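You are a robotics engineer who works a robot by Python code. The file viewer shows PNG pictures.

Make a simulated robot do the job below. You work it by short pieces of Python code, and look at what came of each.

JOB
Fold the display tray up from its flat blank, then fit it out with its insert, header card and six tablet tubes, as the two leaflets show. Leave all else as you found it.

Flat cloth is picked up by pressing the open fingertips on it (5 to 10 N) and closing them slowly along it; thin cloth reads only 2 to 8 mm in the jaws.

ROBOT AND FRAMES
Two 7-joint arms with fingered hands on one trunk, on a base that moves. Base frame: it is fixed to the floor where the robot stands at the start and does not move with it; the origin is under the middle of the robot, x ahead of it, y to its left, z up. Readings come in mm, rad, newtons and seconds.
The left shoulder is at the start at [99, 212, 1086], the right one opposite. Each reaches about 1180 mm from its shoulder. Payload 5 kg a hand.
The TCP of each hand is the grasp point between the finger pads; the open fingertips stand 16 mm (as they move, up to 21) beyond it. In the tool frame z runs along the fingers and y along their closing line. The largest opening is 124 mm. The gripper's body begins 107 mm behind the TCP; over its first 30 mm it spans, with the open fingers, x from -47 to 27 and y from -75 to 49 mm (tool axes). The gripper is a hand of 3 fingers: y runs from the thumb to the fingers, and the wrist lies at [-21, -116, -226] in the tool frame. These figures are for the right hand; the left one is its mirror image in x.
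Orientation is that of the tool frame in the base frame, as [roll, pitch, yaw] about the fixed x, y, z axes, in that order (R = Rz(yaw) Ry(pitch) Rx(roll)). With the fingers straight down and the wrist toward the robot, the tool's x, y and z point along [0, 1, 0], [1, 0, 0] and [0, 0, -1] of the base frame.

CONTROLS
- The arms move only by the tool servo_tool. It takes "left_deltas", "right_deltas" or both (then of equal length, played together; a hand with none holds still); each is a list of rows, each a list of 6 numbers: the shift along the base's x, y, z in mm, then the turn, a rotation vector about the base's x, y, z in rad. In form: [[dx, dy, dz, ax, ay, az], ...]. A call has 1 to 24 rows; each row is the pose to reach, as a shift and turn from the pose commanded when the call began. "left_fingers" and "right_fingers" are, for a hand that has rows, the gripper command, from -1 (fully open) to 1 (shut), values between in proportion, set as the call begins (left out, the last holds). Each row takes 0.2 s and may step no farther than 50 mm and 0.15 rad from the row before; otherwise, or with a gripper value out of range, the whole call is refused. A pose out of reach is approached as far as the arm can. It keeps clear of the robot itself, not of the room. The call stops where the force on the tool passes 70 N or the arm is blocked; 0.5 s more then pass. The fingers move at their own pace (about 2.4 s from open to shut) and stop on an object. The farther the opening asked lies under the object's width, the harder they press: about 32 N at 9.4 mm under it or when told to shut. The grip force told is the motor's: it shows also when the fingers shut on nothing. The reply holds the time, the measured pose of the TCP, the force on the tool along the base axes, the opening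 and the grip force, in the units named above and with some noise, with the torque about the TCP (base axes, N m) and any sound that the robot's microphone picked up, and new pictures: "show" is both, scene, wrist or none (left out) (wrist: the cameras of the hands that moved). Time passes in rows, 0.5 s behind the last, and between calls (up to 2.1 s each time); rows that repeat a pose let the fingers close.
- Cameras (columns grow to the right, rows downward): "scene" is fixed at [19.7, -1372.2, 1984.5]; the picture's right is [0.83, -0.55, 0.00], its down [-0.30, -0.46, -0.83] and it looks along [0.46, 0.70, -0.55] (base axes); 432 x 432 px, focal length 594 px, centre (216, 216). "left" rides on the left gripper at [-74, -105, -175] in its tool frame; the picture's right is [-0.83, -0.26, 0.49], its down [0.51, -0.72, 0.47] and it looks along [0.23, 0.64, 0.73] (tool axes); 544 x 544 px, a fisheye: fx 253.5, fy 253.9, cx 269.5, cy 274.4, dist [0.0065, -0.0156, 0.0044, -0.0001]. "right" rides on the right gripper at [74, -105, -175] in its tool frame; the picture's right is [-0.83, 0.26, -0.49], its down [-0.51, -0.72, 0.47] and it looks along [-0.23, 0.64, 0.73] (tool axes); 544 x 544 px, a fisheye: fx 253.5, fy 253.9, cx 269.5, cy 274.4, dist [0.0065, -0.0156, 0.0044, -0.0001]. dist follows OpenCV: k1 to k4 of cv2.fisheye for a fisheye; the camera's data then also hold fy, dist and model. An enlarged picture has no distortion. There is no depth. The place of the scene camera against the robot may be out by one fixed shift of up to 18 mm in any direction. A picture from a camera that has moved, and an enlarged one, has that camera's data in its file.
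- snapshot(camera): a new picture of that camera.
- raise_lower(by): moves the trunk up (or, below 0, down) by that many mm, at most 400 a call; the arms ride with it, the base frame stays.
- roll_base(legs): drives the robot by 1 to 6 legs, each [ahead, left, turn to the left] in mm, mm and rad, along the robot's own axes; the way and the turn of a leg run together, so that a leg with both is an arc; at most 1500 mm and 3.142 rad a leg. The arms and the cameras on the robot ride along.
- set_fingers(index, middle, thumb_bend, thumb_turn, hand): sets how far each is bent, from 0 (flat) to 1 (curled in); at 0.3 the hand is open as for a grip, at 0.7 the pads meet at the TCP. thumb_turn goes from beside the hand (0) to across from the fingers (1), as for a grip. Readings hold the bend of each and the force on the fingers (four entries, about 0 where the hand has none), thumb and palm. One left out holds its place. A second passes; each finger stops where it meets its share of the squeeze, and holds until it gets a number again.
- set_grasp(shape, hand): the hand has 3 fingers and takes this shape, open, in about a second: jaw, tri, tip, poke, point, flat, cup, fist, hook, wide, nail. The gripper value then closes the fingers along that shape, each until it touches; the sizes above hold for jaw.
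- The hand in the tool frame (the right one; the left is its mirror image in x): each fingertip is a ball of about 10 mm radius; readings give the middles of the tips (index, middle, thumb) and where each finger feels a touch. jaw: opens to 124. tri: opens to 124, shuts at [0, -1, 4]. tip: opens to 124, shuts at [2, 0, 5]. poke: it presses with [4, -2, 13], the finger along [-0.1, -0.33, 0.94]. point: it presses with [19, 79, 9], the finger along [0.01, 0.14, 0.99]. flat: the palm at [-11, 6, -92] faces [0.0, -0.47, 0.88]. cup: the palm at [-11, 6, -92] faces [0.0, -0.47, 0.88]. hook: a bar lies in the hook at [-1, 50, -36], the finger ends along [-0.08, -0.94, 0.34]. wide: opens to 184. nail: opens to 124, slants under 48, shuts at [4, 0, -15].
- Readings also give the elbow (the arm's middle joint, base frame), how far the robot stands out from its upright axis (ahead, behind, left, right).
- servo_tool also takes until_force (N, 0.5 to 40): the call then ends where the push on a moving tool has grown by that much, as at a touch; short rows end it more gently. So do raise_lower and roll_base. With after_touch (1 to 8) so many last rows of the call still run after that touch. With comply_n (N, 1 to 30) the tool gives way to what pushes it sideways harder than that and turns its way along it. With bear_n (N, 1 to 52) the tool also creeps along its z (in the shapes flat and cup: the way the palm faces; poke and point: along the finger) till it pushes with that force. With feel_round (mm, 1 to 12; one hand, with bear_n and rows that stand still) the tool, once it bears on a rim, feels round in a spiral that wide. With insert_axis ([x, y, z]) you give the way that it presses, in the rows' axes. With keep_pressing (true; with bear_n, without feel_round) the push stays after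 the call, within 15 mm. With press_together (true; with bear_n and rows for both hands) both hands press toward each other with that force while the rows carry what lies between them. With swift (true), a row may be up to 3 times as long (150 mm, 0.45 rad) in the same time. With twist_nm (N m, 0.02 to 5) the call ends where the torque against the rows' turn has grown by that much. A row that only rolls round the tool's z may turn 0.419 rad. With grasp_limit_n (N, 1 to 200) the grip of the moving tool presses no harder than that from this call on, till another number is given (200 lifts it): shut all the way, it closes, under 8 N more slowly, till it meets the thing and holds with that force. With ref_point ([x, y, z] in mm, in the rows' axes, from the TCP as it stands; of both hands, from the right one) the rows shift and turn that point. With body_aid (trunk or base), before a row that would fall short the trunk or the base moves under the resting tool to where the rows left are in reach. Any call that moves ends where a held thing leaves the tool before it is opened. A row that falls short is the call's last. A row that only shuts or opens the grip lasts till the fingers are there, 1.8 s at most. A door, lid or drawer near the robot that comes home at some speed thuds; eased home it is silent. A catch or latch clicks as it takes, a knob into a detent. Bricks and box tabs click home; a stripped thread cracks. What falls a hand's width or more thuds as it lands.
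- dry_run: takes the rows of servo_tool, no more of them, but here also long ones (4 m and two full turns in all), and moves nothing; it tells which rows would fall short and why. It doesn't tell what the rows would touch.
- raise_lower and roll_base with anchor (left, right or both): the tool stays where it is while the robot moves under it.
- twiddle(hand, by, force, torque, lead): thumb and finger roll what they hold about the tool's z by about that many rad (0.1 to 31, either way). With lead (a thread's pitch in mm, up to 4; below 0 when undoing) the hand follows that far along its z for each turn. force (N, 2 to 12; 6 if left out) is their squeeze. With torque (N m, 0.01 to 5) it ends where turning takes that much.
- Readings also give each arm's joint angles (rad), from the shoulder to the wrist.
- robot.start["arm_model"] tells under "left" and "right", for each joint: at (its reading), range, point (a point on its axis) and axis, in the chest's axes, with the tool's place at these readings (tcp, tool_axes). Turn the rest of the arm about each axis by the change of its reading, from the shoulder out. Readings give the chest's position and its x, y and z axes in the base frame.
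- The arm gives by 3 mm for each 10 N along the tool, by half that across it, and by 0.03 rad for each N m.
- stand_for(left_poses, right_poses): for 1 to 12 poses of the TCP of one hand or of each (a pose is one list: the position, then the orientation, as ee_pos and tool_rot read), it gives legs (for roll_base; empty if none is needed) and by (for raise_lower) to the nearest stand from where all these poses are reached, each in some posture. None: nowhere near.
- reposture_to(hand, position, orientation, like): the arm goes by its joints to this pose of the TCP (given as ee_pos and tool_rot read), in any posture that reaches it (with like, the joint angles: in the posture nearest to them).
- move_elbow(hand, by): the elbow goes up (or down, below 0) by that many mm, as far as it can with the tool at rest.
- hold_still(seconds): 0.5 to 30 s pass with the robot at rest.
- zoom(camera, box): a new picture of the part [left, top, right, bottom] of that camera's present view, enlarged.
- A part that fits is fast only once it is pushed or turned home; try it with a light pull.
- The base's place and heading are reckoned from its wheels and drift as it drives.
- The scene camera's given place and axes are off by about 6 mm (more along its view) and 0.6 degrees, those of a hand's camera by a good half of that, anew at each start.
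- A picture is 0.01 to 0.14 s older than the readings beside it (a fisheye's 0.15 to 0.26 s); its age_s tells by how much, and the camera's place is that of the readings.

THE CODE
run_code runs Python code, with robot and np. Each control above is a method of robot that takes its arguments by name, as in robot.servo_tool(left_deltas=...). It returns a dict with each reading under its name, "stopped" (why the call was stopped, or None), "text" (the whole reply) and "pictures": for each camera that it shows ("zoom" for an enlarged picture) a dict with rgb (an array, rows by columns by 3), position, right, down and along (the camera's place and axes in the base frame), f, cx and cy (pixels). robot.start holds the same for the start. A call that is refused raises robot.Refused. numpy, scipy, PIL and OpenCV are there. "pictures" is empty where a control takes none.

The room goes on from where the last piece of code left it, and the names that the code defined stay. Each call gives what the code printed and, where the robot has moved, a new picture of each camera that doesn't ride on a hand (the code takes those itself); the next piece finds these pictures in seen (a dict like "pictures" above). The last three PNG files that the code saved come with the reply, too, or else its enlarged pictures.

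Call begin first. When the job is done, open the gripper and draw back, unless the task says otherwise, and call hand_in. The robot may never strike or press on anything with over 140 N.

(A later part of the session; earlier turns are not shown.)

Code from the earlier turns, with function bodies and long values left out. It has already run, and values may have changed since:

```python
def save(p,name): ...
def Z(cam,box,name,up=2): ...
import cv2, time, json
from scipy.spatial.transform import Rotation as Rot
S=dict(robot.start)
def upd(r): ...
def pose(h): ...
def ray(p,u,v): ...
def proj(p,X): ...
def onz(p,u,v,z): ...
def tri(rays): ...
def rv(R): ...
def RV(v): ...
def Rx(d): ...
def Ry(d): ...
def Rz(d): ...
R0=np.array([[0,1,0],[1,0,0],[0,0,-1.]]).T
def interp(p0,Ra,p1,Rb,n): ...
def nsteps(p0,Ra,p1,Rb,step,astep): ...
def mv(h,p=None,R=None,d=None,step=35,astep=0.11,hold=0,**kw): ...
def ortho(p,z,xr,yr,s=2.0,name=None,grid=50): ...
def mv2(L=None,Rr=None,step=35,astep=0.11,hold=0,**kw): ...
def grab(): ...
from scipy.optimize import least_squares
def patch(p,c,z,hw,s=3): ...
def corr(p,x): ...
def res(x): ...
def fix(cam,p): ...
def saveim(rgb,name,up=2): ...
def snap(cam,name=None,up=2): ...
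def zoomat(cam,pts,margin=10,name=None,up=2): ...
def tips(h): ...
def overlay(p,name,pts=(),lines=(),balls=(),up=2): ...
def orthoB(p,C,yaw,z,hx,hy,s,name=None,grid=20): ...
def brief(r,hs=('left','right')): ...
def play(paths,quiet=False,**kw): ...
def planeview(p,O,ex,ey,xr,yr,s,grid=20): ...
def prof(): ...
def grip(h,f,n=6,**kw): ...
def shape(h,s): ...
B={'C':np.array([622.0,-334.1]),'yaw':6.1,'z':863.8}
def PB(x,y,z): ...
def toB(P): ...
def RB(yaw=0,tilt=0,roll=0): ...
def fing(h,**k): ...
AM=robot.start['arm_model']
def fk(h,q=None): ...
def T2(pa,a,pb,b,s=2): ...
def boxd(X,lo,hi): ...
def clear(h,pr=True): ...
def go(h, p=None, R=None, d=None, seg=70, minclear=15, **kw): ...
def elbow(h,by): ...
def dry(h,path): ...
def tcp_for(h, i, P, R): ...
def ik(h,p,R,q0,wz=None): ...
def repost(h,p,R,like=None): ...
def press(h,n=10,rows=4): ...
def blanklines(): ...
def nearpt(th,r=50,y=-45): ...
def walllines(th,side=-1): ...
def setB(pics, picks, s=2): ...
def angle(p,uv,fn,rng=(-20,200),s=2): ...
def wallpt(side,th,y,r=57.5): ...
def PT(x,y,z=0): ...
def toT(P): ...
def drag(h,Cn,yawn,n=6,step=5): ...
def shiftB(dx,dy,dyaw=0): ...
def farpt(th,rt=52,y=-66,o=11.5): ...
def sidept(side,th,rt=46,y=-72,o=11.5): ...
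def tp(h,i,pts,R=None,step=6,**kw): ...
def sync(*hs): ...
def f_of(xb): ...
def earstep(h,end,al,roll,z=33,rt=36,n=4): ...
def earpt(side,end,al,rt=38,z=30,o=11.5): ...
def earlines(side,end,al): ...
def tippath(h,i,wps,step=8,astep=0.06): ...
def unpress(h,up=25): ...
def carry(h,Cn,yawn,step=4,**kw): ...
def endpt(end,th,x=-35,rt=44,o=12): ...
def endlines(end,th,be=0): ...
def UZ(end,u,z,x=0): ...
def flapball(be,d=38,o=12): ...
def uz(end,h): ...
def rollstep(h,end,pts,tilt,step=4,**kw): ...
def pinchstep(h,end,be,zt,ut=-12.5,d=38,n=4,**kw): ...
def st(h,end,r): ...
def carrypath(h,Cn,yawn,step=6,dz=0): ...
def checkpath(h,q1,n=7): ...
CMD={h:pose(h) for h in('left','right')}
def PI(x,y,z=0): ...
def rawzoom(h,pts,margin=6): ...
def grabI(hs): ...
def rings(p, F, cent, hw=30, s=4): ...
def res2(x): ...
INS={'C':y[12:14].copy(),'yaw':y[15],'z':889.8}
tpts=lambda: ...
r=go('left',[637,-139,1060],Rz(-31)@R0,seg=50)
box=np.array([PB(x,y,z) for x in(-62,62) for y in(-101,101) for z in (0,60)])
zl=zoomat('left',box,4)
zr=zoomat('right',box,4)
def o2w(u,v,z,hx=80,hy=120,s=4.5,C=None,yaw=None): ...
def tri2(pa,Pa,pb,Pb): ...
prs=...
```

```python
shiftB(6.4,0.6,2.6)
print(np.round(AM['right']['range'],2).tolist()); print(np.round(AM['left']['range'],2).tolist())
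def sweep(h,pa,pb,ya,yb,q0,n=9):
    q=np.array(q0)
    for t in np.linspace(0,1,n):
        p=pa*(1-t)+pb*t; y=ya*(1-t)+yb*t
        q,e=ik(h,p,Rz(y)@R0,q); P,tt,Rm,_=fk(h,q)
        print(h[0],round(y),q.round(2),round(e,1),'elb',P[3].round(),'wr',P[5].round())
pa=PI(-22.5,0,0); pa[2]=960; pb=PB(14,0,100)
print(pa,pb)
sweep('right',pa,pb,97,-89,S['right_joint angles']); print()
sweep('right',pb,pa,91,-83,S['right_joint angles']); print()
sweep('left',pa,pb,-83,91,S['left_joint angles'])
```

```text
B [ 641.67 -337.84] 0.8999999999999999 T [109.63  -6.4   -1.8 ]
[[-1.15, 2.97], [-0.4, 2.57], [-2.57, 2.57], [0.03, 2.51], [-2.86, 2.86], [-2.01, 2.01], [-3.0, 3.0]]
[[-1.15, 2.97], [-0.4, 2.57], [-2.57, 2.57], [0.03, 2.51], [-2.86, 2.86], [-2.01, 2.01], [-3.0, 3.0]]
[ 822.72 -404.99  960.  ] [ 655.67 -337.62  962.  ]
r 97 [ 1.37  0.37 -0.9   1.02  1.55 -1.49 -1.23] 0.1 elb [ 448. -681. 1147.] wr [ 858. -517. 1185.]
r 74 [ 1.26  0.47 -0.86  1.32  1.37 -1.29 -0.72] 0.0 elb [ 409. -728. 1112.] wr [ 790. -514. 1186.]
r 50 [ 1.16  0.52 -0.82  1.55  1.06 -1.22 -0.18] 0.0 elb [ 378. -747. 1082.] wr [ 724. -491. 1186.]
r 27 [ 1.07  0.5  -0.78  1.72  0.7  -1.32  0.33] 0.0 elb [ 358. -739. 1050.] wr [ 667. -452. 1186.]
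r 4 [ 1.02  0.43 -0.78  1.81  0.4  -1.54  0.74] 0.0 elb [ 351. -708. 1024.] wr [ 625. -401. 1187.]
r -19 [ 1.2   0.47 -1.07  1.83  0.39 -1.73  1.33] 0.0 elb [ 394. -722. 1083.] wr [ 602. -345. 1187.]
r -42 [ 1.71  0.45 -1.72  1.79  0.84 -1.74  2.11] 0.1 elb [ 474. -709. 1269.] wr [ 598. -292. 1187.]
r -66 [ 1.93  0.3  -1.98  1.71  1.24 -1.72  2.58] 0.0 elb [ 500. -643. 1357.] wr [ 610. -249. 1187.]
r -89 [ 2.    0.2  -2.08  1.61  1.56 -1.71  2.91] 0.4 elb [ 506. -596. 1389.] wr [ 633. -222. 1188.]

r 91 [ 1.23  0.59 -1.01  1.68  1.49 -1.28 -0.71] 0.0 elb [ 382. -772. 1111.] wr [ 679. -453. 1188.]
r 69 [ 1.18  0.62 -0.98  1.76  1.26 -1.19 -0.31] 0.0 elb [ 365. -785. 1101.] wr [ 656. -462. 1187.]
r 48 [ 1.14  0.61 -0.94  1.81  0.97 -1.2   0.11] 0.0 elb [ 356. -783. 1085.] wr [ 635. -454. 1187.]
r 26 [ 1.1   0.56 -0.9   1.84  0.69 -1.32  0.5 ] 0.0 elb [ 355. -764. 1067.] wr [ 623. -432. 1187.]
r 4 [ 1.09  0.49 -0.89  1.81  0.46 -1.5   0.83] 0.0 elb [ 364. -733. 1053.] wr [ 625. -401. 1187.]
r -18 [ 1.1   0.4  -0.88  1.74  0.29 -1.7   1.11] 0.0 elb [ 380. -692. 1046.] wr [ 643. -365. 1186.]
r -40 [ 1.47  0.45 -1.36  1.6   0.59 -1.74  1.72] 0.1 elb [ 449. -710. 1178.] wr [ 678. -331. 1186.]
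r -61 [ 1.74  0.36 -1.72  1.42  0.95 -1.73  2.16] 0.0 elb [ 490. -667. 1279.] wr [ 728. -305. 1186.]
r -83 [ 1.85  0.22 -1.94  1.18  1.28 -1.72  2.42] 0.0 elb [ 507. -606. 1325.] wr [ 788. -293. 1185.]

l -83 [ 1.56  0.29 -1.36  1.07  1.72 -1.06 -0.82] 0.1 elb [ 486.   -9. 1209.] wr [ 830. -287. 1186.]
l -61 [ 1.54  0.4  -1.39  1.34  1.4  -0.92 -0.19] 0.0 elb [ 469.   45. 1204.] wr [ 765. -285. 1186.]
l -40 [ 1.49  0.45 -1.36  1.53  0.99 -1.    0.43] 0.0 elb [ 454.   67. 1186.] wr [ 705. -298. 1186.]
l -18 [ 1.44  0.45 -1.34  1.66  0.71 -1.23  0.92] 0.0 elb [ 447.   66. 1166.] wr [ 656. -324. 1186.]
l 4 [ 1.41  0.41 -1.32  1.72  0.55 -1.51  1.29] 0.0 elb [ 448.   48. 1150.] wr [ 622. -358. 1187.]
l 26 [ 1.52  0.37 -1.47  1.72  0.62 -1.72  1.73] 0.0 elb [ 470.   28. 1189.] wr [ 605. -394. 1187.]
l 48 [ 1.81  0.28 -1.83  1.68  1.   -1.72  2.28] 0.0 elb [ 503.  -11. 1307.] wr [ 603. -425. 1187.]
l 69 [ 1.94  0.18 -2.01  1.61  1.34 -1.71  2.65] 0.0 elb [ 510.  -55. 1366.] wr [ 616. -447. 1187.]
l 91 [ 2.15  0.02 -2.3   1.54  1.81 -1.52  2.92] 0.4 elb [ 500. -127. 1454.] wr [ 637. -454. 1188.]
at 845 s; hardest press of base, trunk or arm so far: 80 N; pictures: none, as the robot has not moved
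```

```python
sync('right'); r=go('right',[660,-500,1060],seg=50)
shape('right','tip'); sync('right')
for f in (-0.6,-0.3):
    r=grip('right',f,n=5,quiet=True); print(f,S['right_fingertips'],S['right_gripper_width'])
r=grip('right',-0.6,n=5,quiet=True); print(S['right_fingertips'])
p0,Ra=CMD['right']; p1=np.array([790,-420,1000.]); R1=Rz(-83)@R0
dry('right',interp(p0,Ra,p1,R1,18))
```

```text
R p [ 656.8 -500.5 1058. ] F [ 0.4 -0.4  0.5] w 24.2 ff [0.0, 0.0, 0.1, 0.1, 0.1, 0.0] err [-3.2 -0.5 -2. ] 0.0
right clear axles 206 elbow [291.3, -908.0, 1182.4] q [ 1.24  0.96 -0.92  2.02  1.15 -1.2   0.25]
-0.6 [[-0.5, 58.5, 4.9], [-13.2, -4.1, -57.1], [0.3, -60.1, 2.8]] 97.5
-0.3 [[0.2, 50.4, 5.3], [-13.2, -4.1, -57.1], [0.1, -50.5, 3.9]] 78.7
[[0.4, 59.0, 5.5], [-13.2, -4.1, -57.1], [-0.2, -61.6, 2.9]]
every row is in reach
right fingertips at the last pose, as now bent (base frame): [[799.0, -479.0, 996.0], [778.0, -418.0, 1058.0], [785.0, -360.0, 998.0]]
at 853 s; hardest press of base, trunk or arm so far: 80 N; pictures: scene
```

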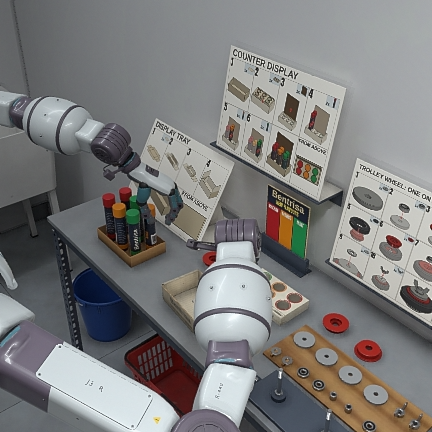

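```python
sync('left'); r=go('left',[590,-100,1110],seg=50)
r=go('right',[730,-470,1030],Rz(0)@R0,seg=50)
r=go('right',[750,-440,1010],Rz(-45)@R0,seg=50)
pl=snap('left','l.png')
```

```text
L p [ 589.4 -100.8 1110.1] F [ 1.2 -0.1 -0.1] w 29.4 ff [0.0, 0.0, 0.0, 0.0, 0.0, 0.0] err [-0.6 -0.8  0.1] 0.2
left clear tube4 203 elbow [230.5, 328.6, 1348.4] q [ 1.94  1.23 -1.67  2.23  1.24 -0.96  0.57]
R p [ 732.2 -471.1 1030.5] F [-1.2  0.2 -0.8] w 97.4 ff [0.1, 0.0, 0.1, 0.0, 0.0, 0.1] err [ 2.2 -1.1  0.5] 0.3
right clear axles 151 elbow [352.1, -831.0, 1143.0] q [ 1.26  0.74 -0.98  1.91  0.68 -1.48  0.94]
R p [ 752.3 -440.9 1011.6] F [ 1.2  1.  -0.2] w 97.4 ff [0.0, 0.1, 0.0, 0.1, 0.0, 0.0] err [ 2.3 -0.9  1.6] 0.6
right clear axles 109 elbow [413.5, -721.4, 1109.5] q [ 1.28  0.47 -1.    1.74  0.41 -1.98  1.57]
at 861 s; hardest press of base, trunk or arm so far: 80 N; pictures: scene, l.png
```

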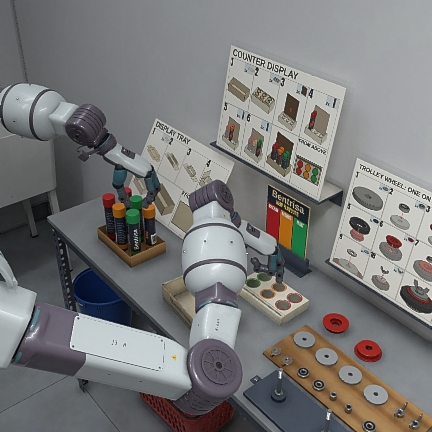

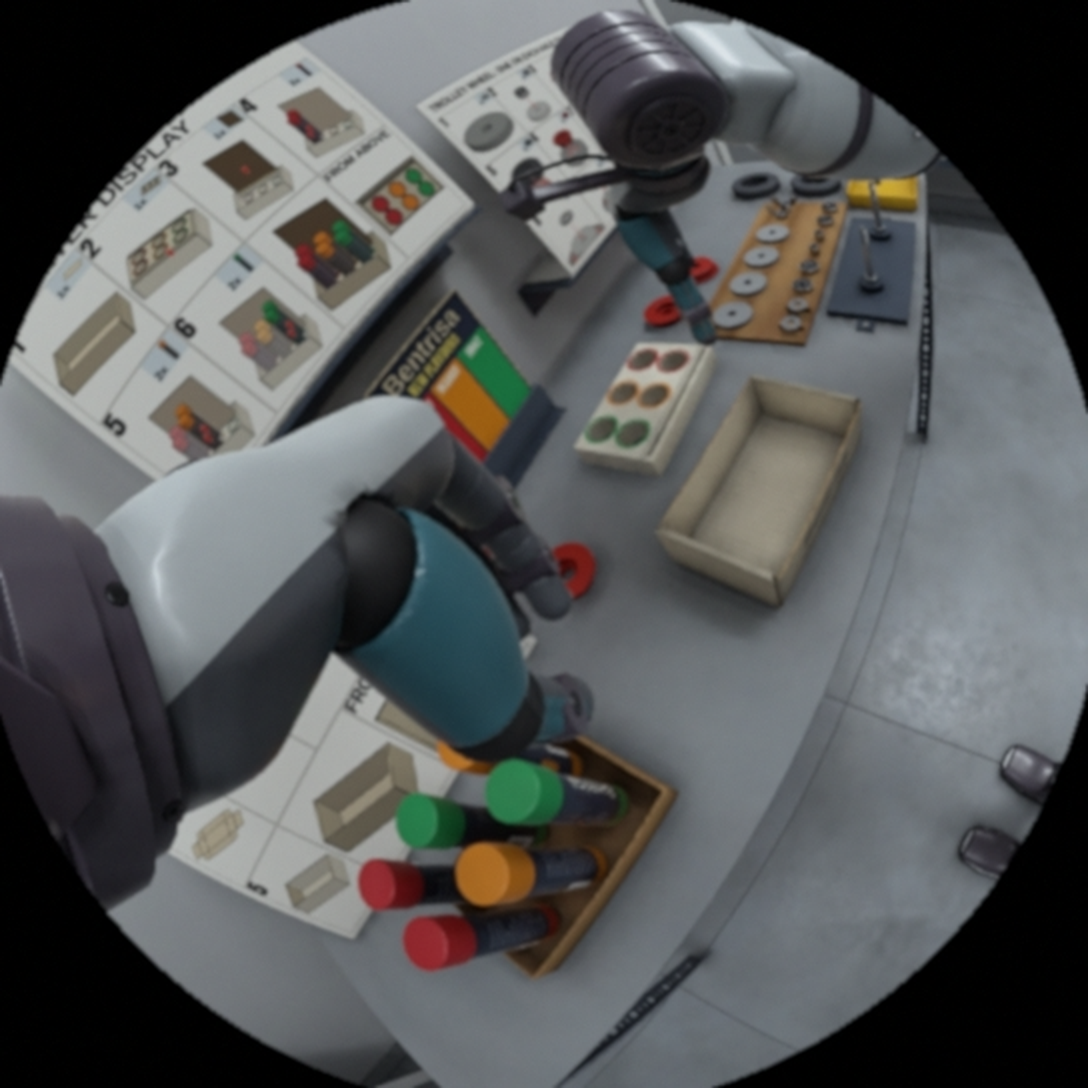

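```python
r=elbow('right',200); clear('right'); sync('right')
r=go('right',[790,-420,990],Rz(-83)@R0,seg=40)
```

```text
R p [ 752.2 -439.8 1010.8] F [-0.5  0.3 -0.1] w 97.4 ff [0.0, 0.1, 0.0, 0.1, 0.0, 0.0] err [2.2 0.2 0.8] 0.4
right clear shelf 185 elbow [452.8, -762.2, 1310.7] q [ 1.81  0.57 -1.72  1.74  0.91 -1.66  1.99]
right clear shelf 185 elbow [452.8, -762.2, 1310.7] q [ 1.81  0.57 -1.72  1.74  0.91 -1.66  1.99]
R p [ 790.4 -421.   990.8] F [ 0.8 -0.8 -0.2] w 97.4 ff [0.1, 0.0, 0.0, 0.1, 0.0, 0.1] err [ 0.4 -1.   0.8] 0.2
right clear shelf 106 elbow [498.1, -657.5, 1310.4] q [ 1.81  0.33 -1.76  1.35  1.17 -1.86  2.45]
at 867 s; hardest press of base, trunk or arm so far: 80 N; pictures: scene
```

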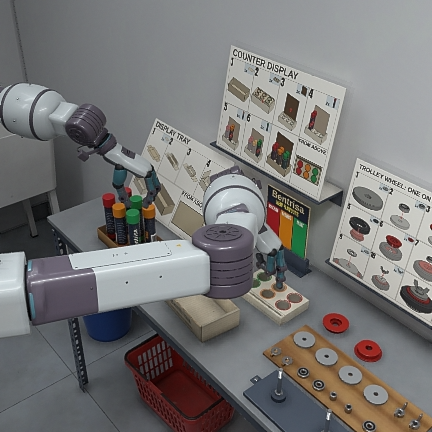

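```python
pg=PI(-22.5,0,0); pg[2]=889.8+35
r=go('right',pg+[0,0,25],Rz(INS['yaw']-90)@R0,seg=40)
r=mv('right',pg,hold=1)
hs=np.array([PI(x,y,0) for x in(-22.5,22.5) for y in(-60,0,60)]); hs[:,2]=889.8
pts=np.array([PI(x,y,0) for x in(-64,47) for y in(-93,93)]); pts[:,2]=889.8
zl=zoomat('left',np.vstack([pts,tips('right')[[0,2]]]),6); zr=zoomat('right',np.vstack([pts,tips('right')[[0,2]]]),6)
tp_=tips('right')[[0,2]].copy(); print(tp_, hs[[0,2]]); td=tp_.copy(); td[:,2]=889.8
overlay(zl,'a.png',pts=np.vstack([hs,td,tp_])); overlay(zr,'b.png',pts=np.vstack([hs,td,tp_]))
```

```text
R p [ 824.1 -405.2  952. ] F [-0.3 -0.3  0. ] w 97.4 ff [0.0, 0.0, 0.0, 0.0, 0.0, 0.0] err [ 1.4 -0.2  2.2] 0.1
right clear shelf 73 elbow [504.7, -613.1, 1289.9] q [ 1.77  0.24 -1.79  1.17  1.15 -1.79  2.38]
R p [ 822.2 -404.6  926.8] F [-0.5  0.4  0.2] w 97.4 ff [0.0, 0.0, 0.1, 0.1, 0.0, 0.0] err [-0.5  0.4  2. ] 0.1
[[ 829.9  -463.09  921.27]
 [ 814.39 -343.5   923.94]] [[ 830.   -464.54  889.8 ]
 [ 815.43 -345.43  889.8 ]]
at 870 s; hardest press of base, trunk or arm so far: 80 N; pictures: scene, a.png, b.png
```

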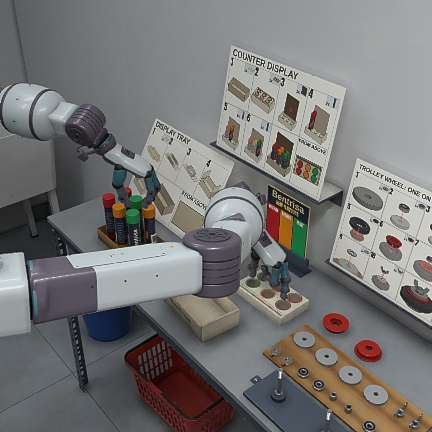

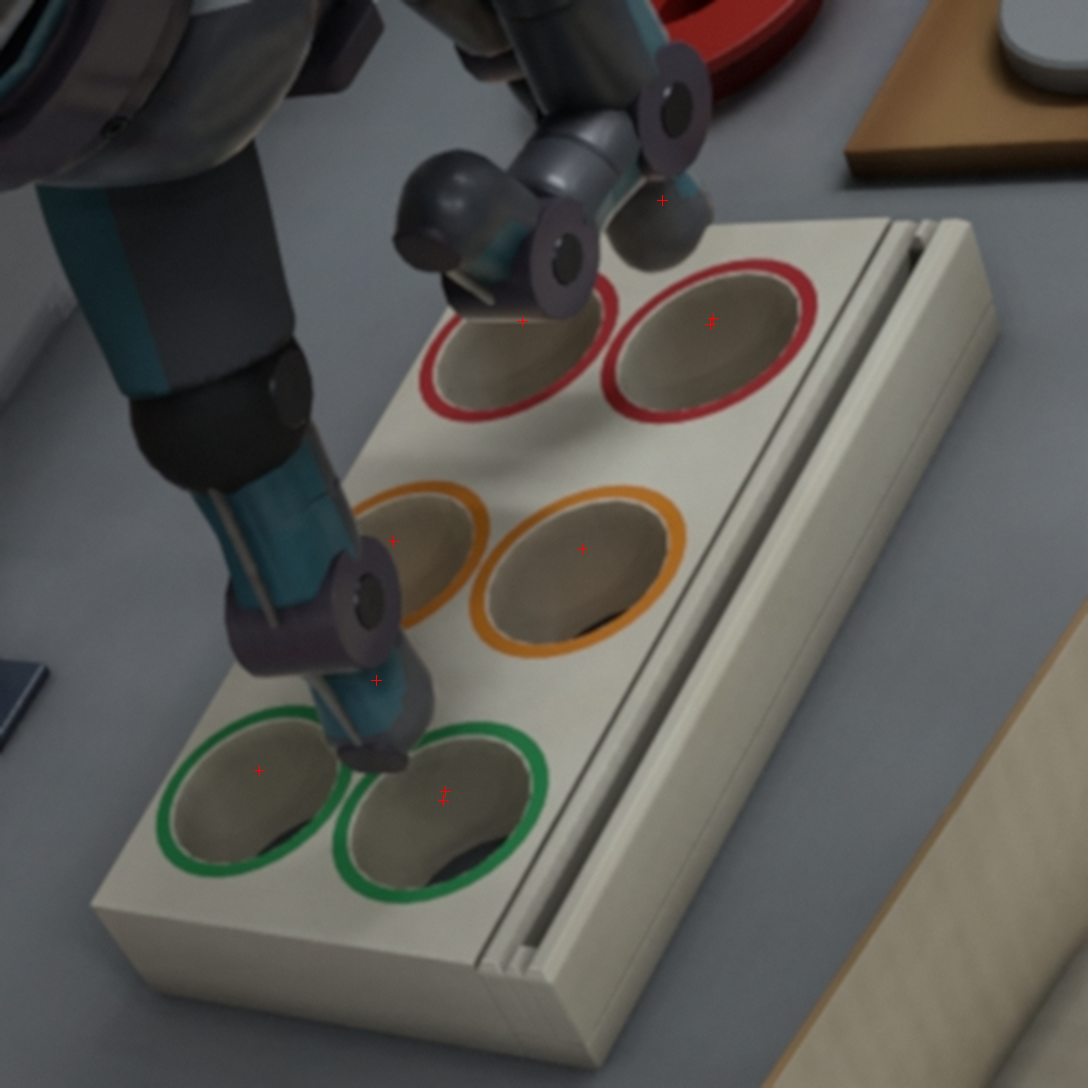

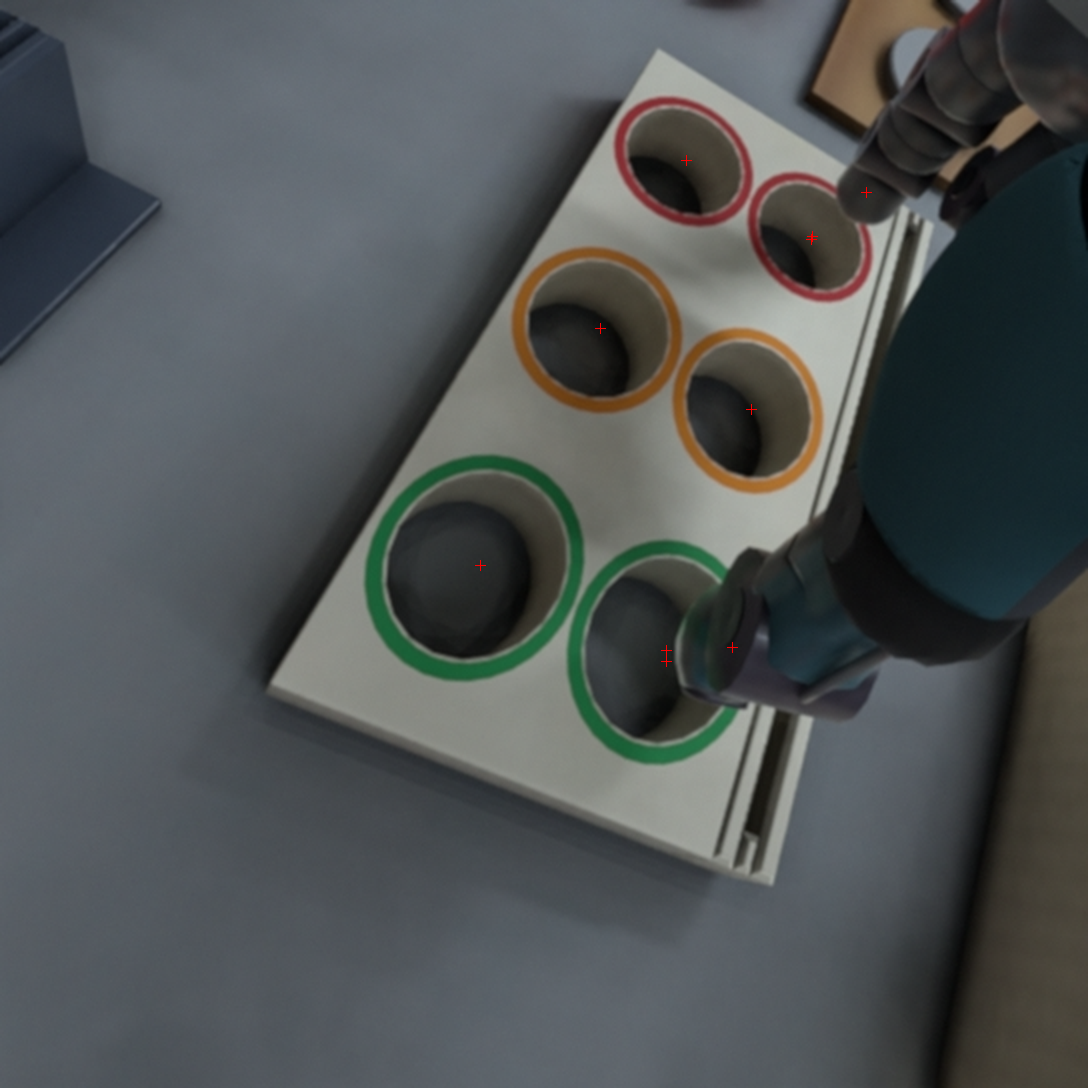

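```python
pg=PI(-22.5,0,0); pg[2]=885
r=mv('right',pg,step=6,until_force=3); print(tips('right')[[0,2]],S['right_finger forces'])
zl=zoomat('left',np.vstack([pts,tips('right')[[0,2]]]),6,'a.png'); zr=zoomat('right',np.vstack([pts,tips('right')[[0,2]]]),6,'b.png')
```

```text
R p [ 823.5 -404.2  886.9] F [ 0.4  0.1 -0.3] w 97.4 ff [0.0, 0.0, 0.0, 0.0, 0.0, 0.1] err [0.8 0.8 1.9] 0.1
[[ 831.2  -462.69  881.37]
 [ 815.69 -343.1   884.04]] [0.0, 0.0, 0.0, 0.0, 0.0, 0.1]
at 872 s; hardest press of base, trunk or arm so far: 80 N; pictures: scene, a.png, b.png
```

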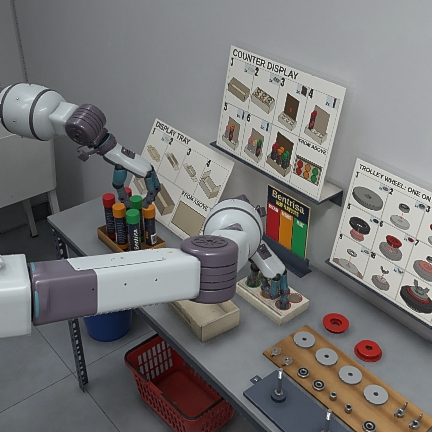

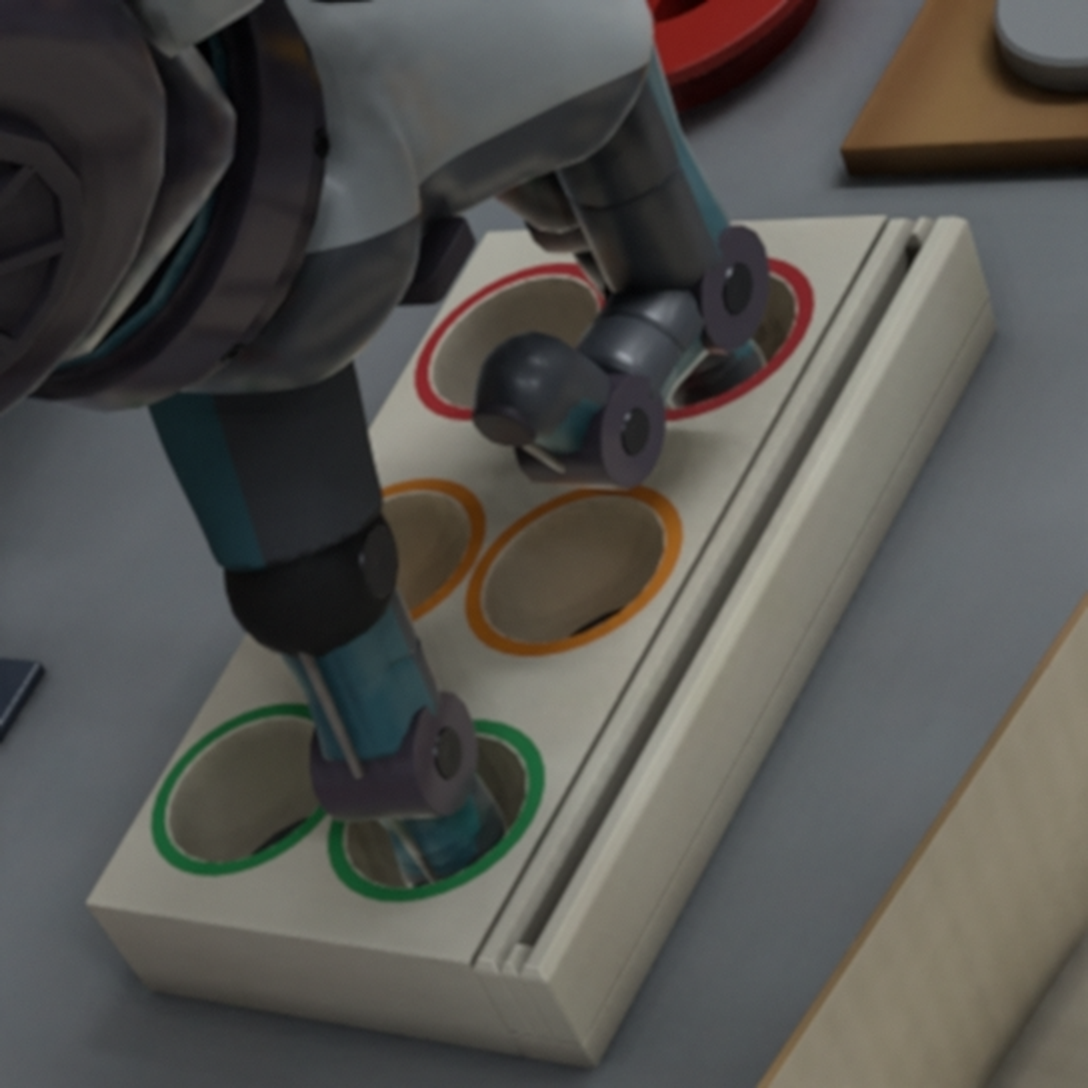

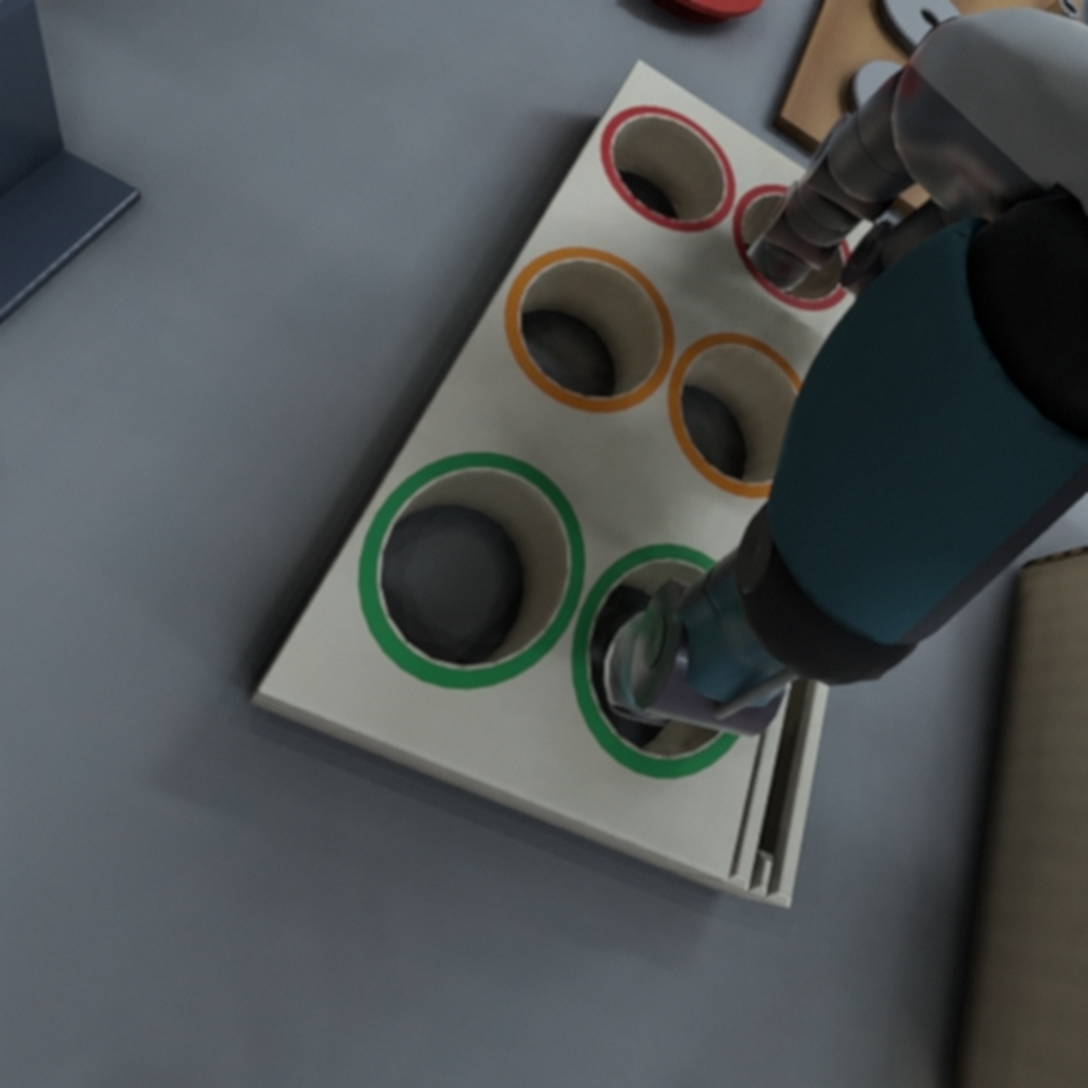

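```python
r=mv('right',d=[-0.8,-0.8,-3.5],step=3,until_force=3)
r=grip('right',1,n=6,grasp_limit_n=14); print(S['right_fingertips'])
r=mv('right',d=[0,0,25],step=6)
print(S['right_fingertips'])
ptsu=pts+[0,0,25]
zl=zoomat('left',np.vstack([pts,ptsu]),12,'a.png'); zr=zoomat('right',np.vstack([ptsu,tips('right')[[0,2]]]),6,'b.png')
```

```text
R p [ 822.9 -406.4  881.8] F [-0.1 -0.4 -0.3] w 97.4 ff [0.1, 0.1, 0.0, 0.1, 0.0, 0.0] err [ 1.  -0.6  0.3] 0.1
R p [ 822.9 -406.3  881.9] F [ 0.1 -0.4 -0.8] w 75.2 ff [14.3, 0.1, 0.0, 0.0, 14.3, 0.0] err [ 1.  -0.5  0.4] 0.2
  > left_mean force: [0.02, 0.24, 0.11]
  > right_mean force: [0.08, 0.05, 0.06]
  > right_touch: [[0.2, 40.0, 5.0], -, [-0.5, -42.6, 3.0]]
[[-0.2, 46.8, 4.9], [-13.5, -3.6, -69.5], [-0.2, -51.0, 3.3]]
R p [ 822.4 -405.7  906.8] F [ 0.   0.7 -0.6] w 75.2 ff [14.3, 0.0, 0.0, 0.0, 14.3, 0.0] err [0.5 0.1 0.3] 0.1
  > right_touch: [[0.2, 39.6, 5.3], -, [-0.5, -42.6, 3.0]]
[[-0.2, 46.8, 4.9], [-13.3, -3.1, -71.1], [-0.2, -51.0, 3.3]]
at 876 s; hardest press of base, trunk or arm so far: 80 N; pictures: scene, a.png, b.png
```

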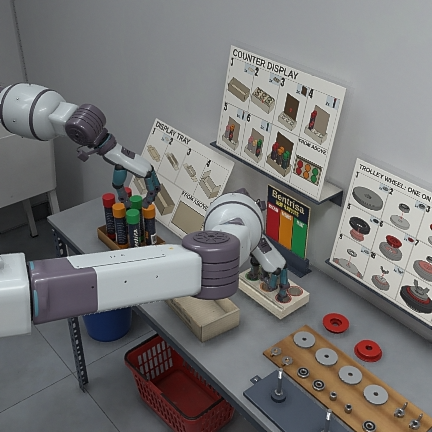

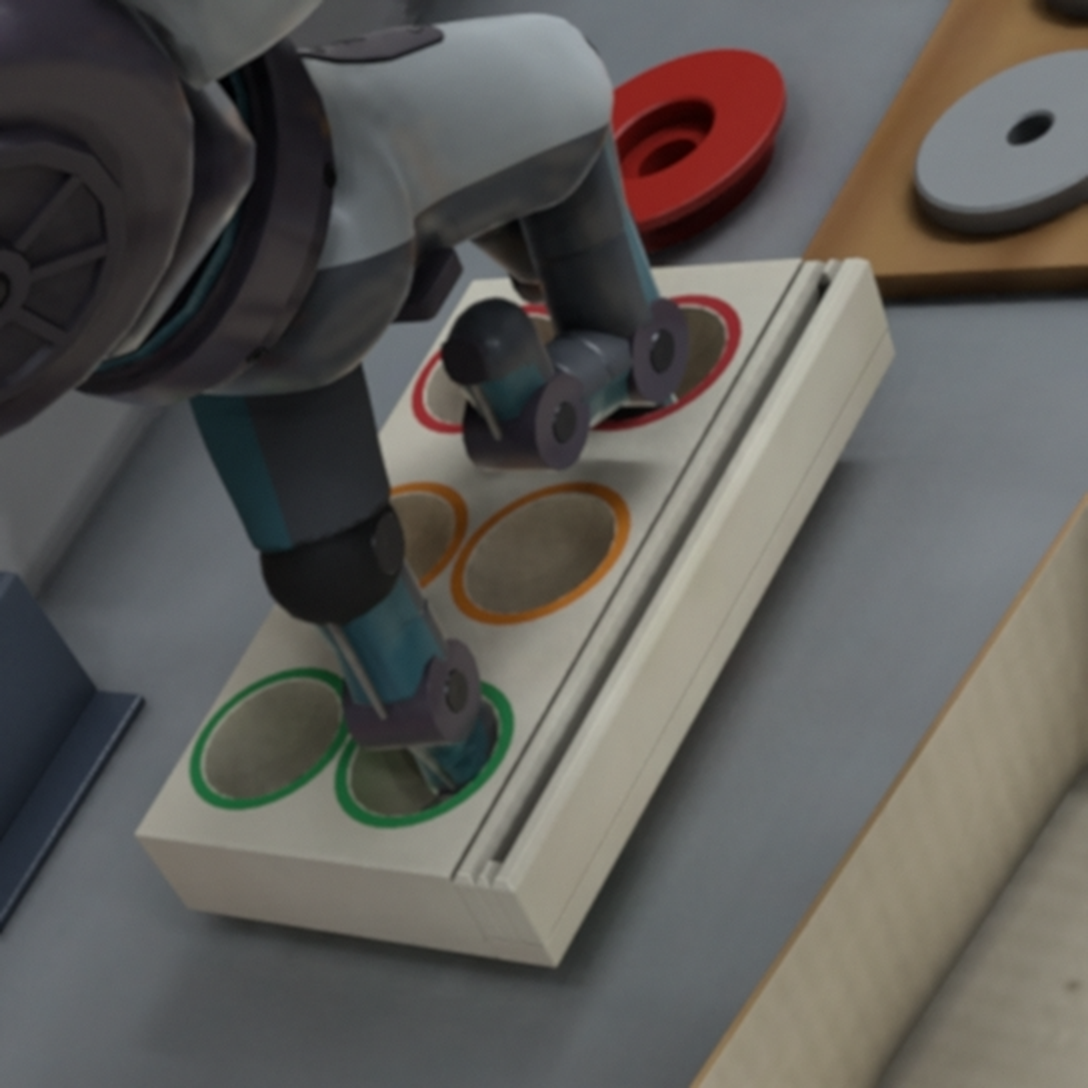

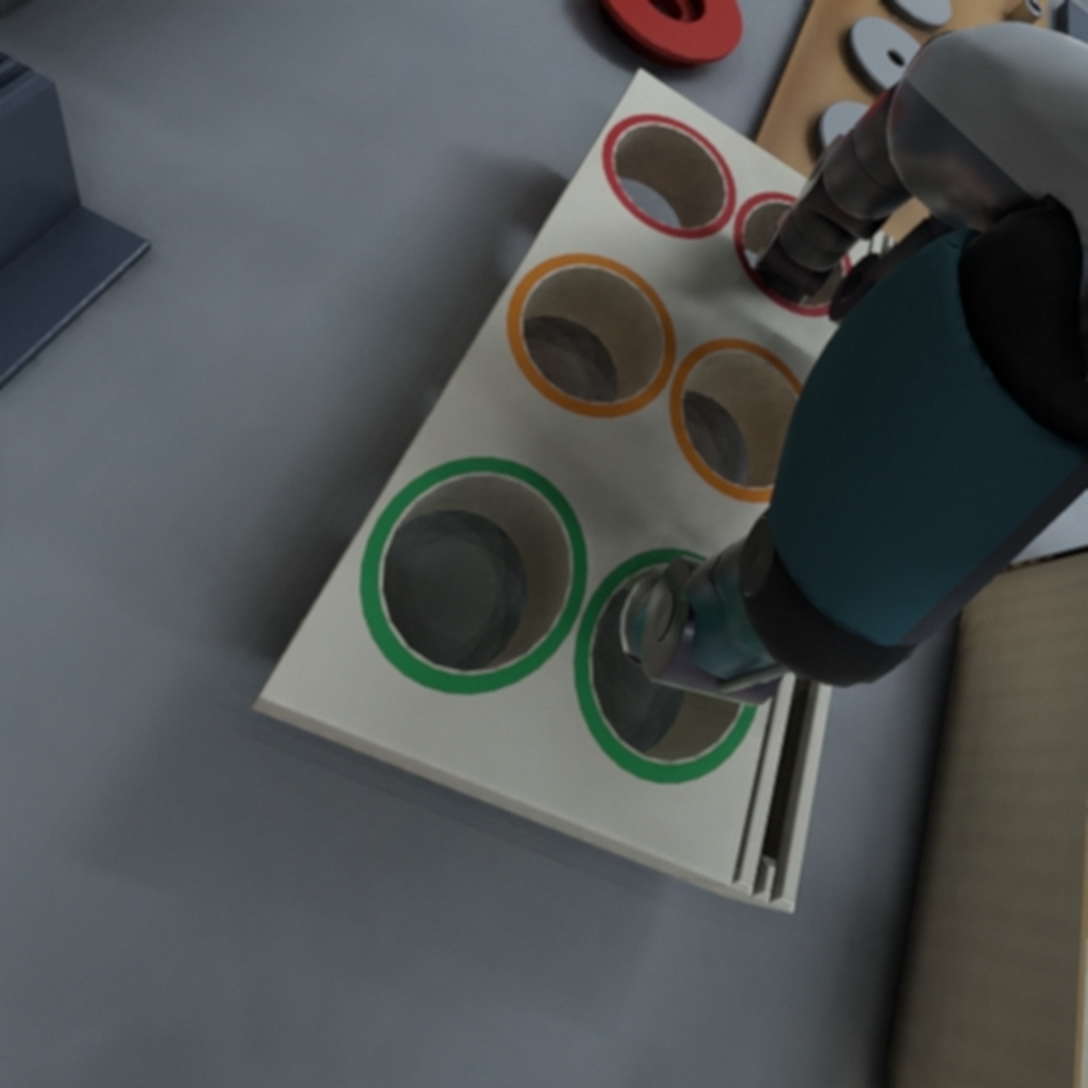

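```python
def insfit(p,M0,t0,show=None):
    # M0,t0: guess of insert frame (top plane); fit with ring pixels
    M,t=M0.copy(),t0.copy()
    cent=[(x,y) for x in(-22.5,22.5) for y in(-60,0,60)]
    for it,th in enumerate((5,3,2.4,2.4)):
        UV=[];CC=[]
        for cx,cy in cent:
            g=np.arange(-27,27,1/3); X,Y=np.meshgrid(g,g,indexing='ij')
            P=np.stack([X.ravel()+cx,Y.ravel()+cy,np.zeros(X.size)],1)@M.T+t
            uv=proj(p,P).reshape(X.shape+(2,)).astype(np.float32)
            im=cv2.remap(np.asarray(p['rgb']).astype(np.uint8),uv[...,0]-0.5,uv[...,1]-0.5,cv2.INTER_LINEAR).astype(float)
            sat=(im.max(2)-im.min(2))/(im.max(2)+1); m=(sat>0.48)&(im.max(2)>45)&~((im[...,2]>im[...,0]*1.3)&(im[...,2]>im[...,1]*0.9))&(np.abs(np.hypot(X,Y)-20.3)<th)
            Pm=P.reshape(X.shape+(3,))[m][::4]; UV.append(Pm); CC.append(np.tile([cx,cy],(len(Pm),1)))
        Pm=np.vstack(UV); CC=np.vstack(CC); o=np.array(p['position']); d=Pm-o
        def f(v):
            M1=RV(v[3:6])@M; t1=t+v[:3]; n=M1[:,2]; s=((t1-o)@n)/(d@n); L=(o+d*s[:,None]-t1)@M1
            return (np.linalg.norm(L[:,:2]-CC,axis=1)-v[6])*(s**-1)
        so=least_squares(f,[0,0,0,0,0,0,20.3]); M=RV(so.x[3:6])@M; t=t+so.x[:3]
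    print('n',[len(u) for u in UV],'r',so.x[6].round(2),'t',t.round(1),'rpy',Rot.from_matrix(M).as_euler('xyz',degrees=True).round(2))
    if show: overlay(p,show,pts=[t+M@[x,y,0] for x,y in cent],lines=inslines(M,t))
    return M,t
def inslines(M,t):
    c=[(46.5,92.2),(46.5,-92.2),(-63.5,-92.2),(-63.5,92.2)]; L=[]
    for i in range(4):
        a=c[i];b=c[(i+1)%4]
        for z in(0,-30): L.append((t+M@[*a,z],t+M@[*b,z]))
    return L
M,t=insfit(zr,Rz(INS['yaw']),PI(0,0,25),'a.png')
ph,Rh=pose('right'); IH=(Rh.T@M,Rh.T@(t-ph)); print(IH[1])
r=mv('right',d=[-15,0,50],step=12)
r=go('right',[760,-420,1000],Rz(-60)@R0,seg=30,astep=0.08)
r=go('right',[730,-420,1000],Rz(0)@R0,seg=30,astep=0.08)
```

```text
n [214, 591, 465, 432, 802, 697] r 20.39 t [ 845.1 -400.7  914.3] rpy [0.26 0.43 6.75]
[23.14 -2.2  -7.49]
R p [ 807.7 -405.5  956.8] F [ 0.4  0.7 -0.2] w 75.2 ff [14.2, 0.0, 0.0, 0.0, 14.3, 0.1] err [0.8 0.3 0.3] 0.2
  > right_touch: [[-0.2, 39.8, 6.0], -, [-0.1, -43.4, 3.6]]
R p [ 760.5 -420.   999.6] F [ 0.4 -1.  -0.5] w 75.2 ff [14.4, 0.1, 0.1, 0.0, 14.4, 0.1] err [ 0.5  0.  -0.4] 0.3
  > right_touch: [[0.4, 39.4, 4.8], -, [0.2, -43.1, 3.5]]
right clear shelf 164 elbow [479.9, -706.6, 1330.2] q [ 1.87  0.44 -1.82  1.61  1.06 -1.73  2.24]
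R p [ 730.3 -419.  1000.9] F [ 0.2 -0.4  0.1] w 76.4 ff [14.3, 0.0, 0.0, 0.0, 14.3, 0.0] err [0.3 1.  0.9] 0.0
  > right_touch: [[0.1, 39.6, 5.3], -, [-0.2, -43.4, 3.9]]
right clear shelf 218 elbow [420.3, -818.2, 1360.9] q [ 1.93  0.7  -1.92  1.89  0.87 -1.1   1.44]
at 884 s; hardest press of base, trunk or arm so far: 80 N; pictures: scene, a.png
```

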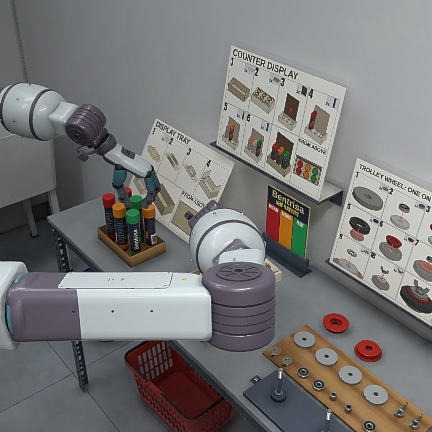

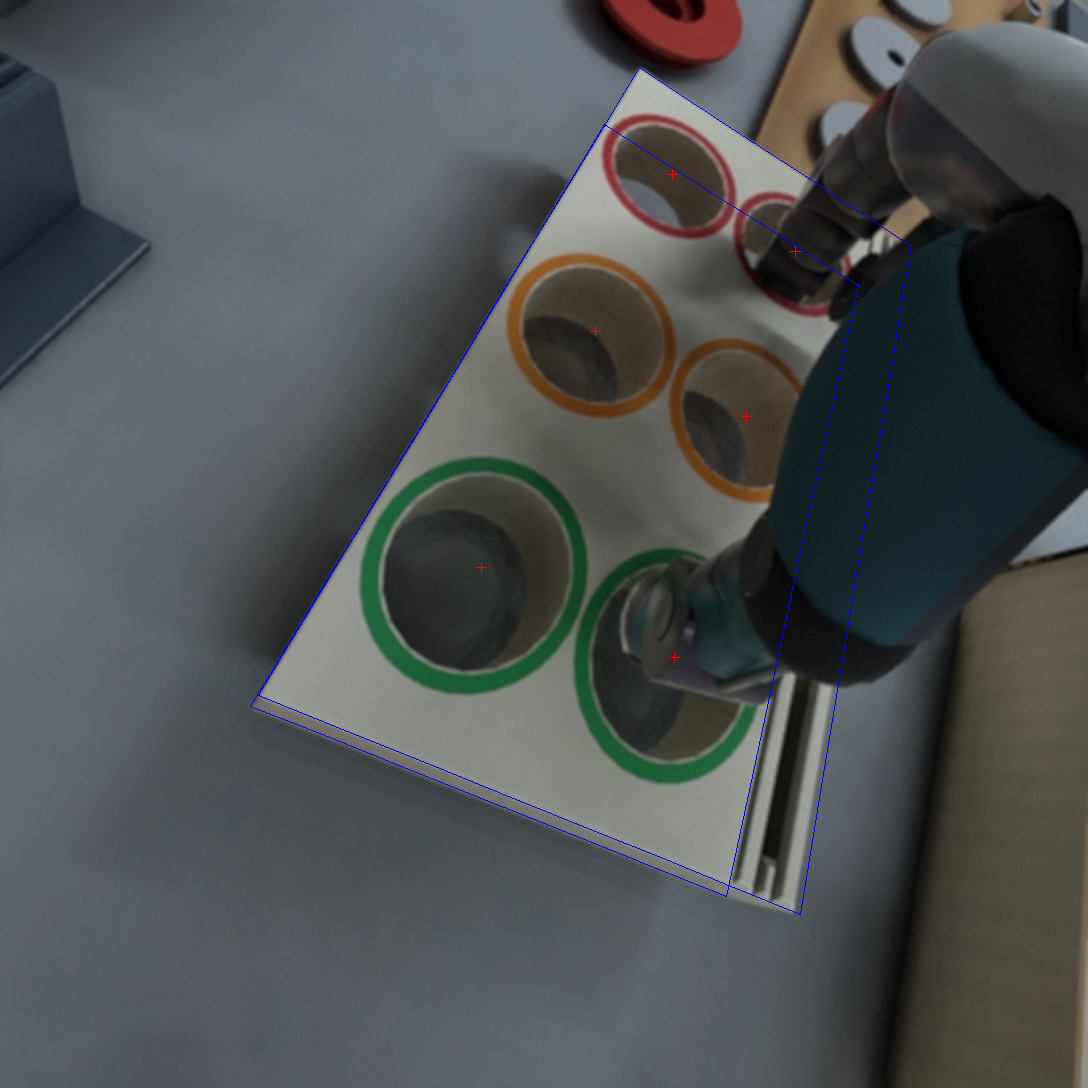

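```python
def ins_target(z,dx=0,dy=0,dyaw=0):
    Mt=Rz(B['yaw']+180+dyaw); tt=PB(-8.5+dx,dy,0); tt[2]=z
    Rh=Mt@IH[0].T; return tt-Rh@IH[1],Rh
p1,R1=ins_target(1000)
r=go('right',[700,-390,1000],Rz(50)@R0,seg=30,astep=0.08)
r=go('right',p1,R1,seg=30,astep=0.08)
r=mv('right',*ins_target(965),step=10,hold=1)
def look_ins():
    global zl,zr,M,t,IH
    ph,Rh=pose('right'); M=Rh@IH[0]; t=ph+Rh@IH[1]
    box=np.array([PB(x,y,z) for x in(-62,62) for y in(-101,101) for z in (0,60)]+[a for a,b in inslines(M,t)])
    zl=zoomat('left',box,4); zr=zoomat('right',box,4)
    M,t=insfit(zr,M,t); IH=(Rh.T@M,Rh.T@(t-ph)); print(IH[1])
    rim=[PB(60.5,97,56),PB(60.5,-97,56),PB(-60.5,-97,56),PB(-60.5,97,56)]
    L=inslines(M,t)+[(rim[i],rim[(i+1)%4]) for i in range(4)]
    overlay(zl,'a.png',lines=L); overlay(zr,'b.png',lines=L)
look_ins()
```

```text
R p [ 701.5 -389.6 1001.7] F [ 0.6 -0.6 -0.8] w 76.2 ff [14.4, 0.1, 0.0, 0.0, 14.4, 0.0] err [1.5 0.4 1.7] 0.2
  > right_touch: [[0.2, 39.6, 4.7], -, [0.4, -42.6, 4.1]]
right clear shelf 203 elbow [405.0, -833.9, 1378.2] q [ 2.    0.74 -2.01  1.82  1.41 -0.59  0.29]
R p [ 656.9 -335.2  992.4] F [-0.4  0.7  0.4] w 75.4 ff [14.0, 0.0, 0.0, 0.1, 14.0, 0.0] err [0.7 0.  0.1] 0.2
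  > right_touch: [[0.1, 40.3, 4.8], -, [0.8, -42.8, 3.8]]
right clear shelf 182 elbow [432.7, -803.5, 1328.6] q [ 1.85  0.66 -1.82  1.69  2.01 -0.81 -0.8 ]
R p [ 656.8 -335.3  958. ] F [-0.4 -0.5 -0.6] w 75.4 ff [14.1, 0.0, 0.0, 0.0, 14.0, 0.0] err [ 0.6 -0.1  0.7] 0.3
  > right_touch: [[0.4, 39.9, 4.7], -, [-0.1, -43.5, 4.0]]
n [336, 548, 455, 426, 730, 658] r 20.37 t [ 631.5 -337.6  964.9] rpy [  -0.52    0.6  -179.78]
[25.45 -1.79 -6.75]
at 894 s; hardest press of base, trunk or arm so far: 80 N; pictures: scene, a.png, b.png
```

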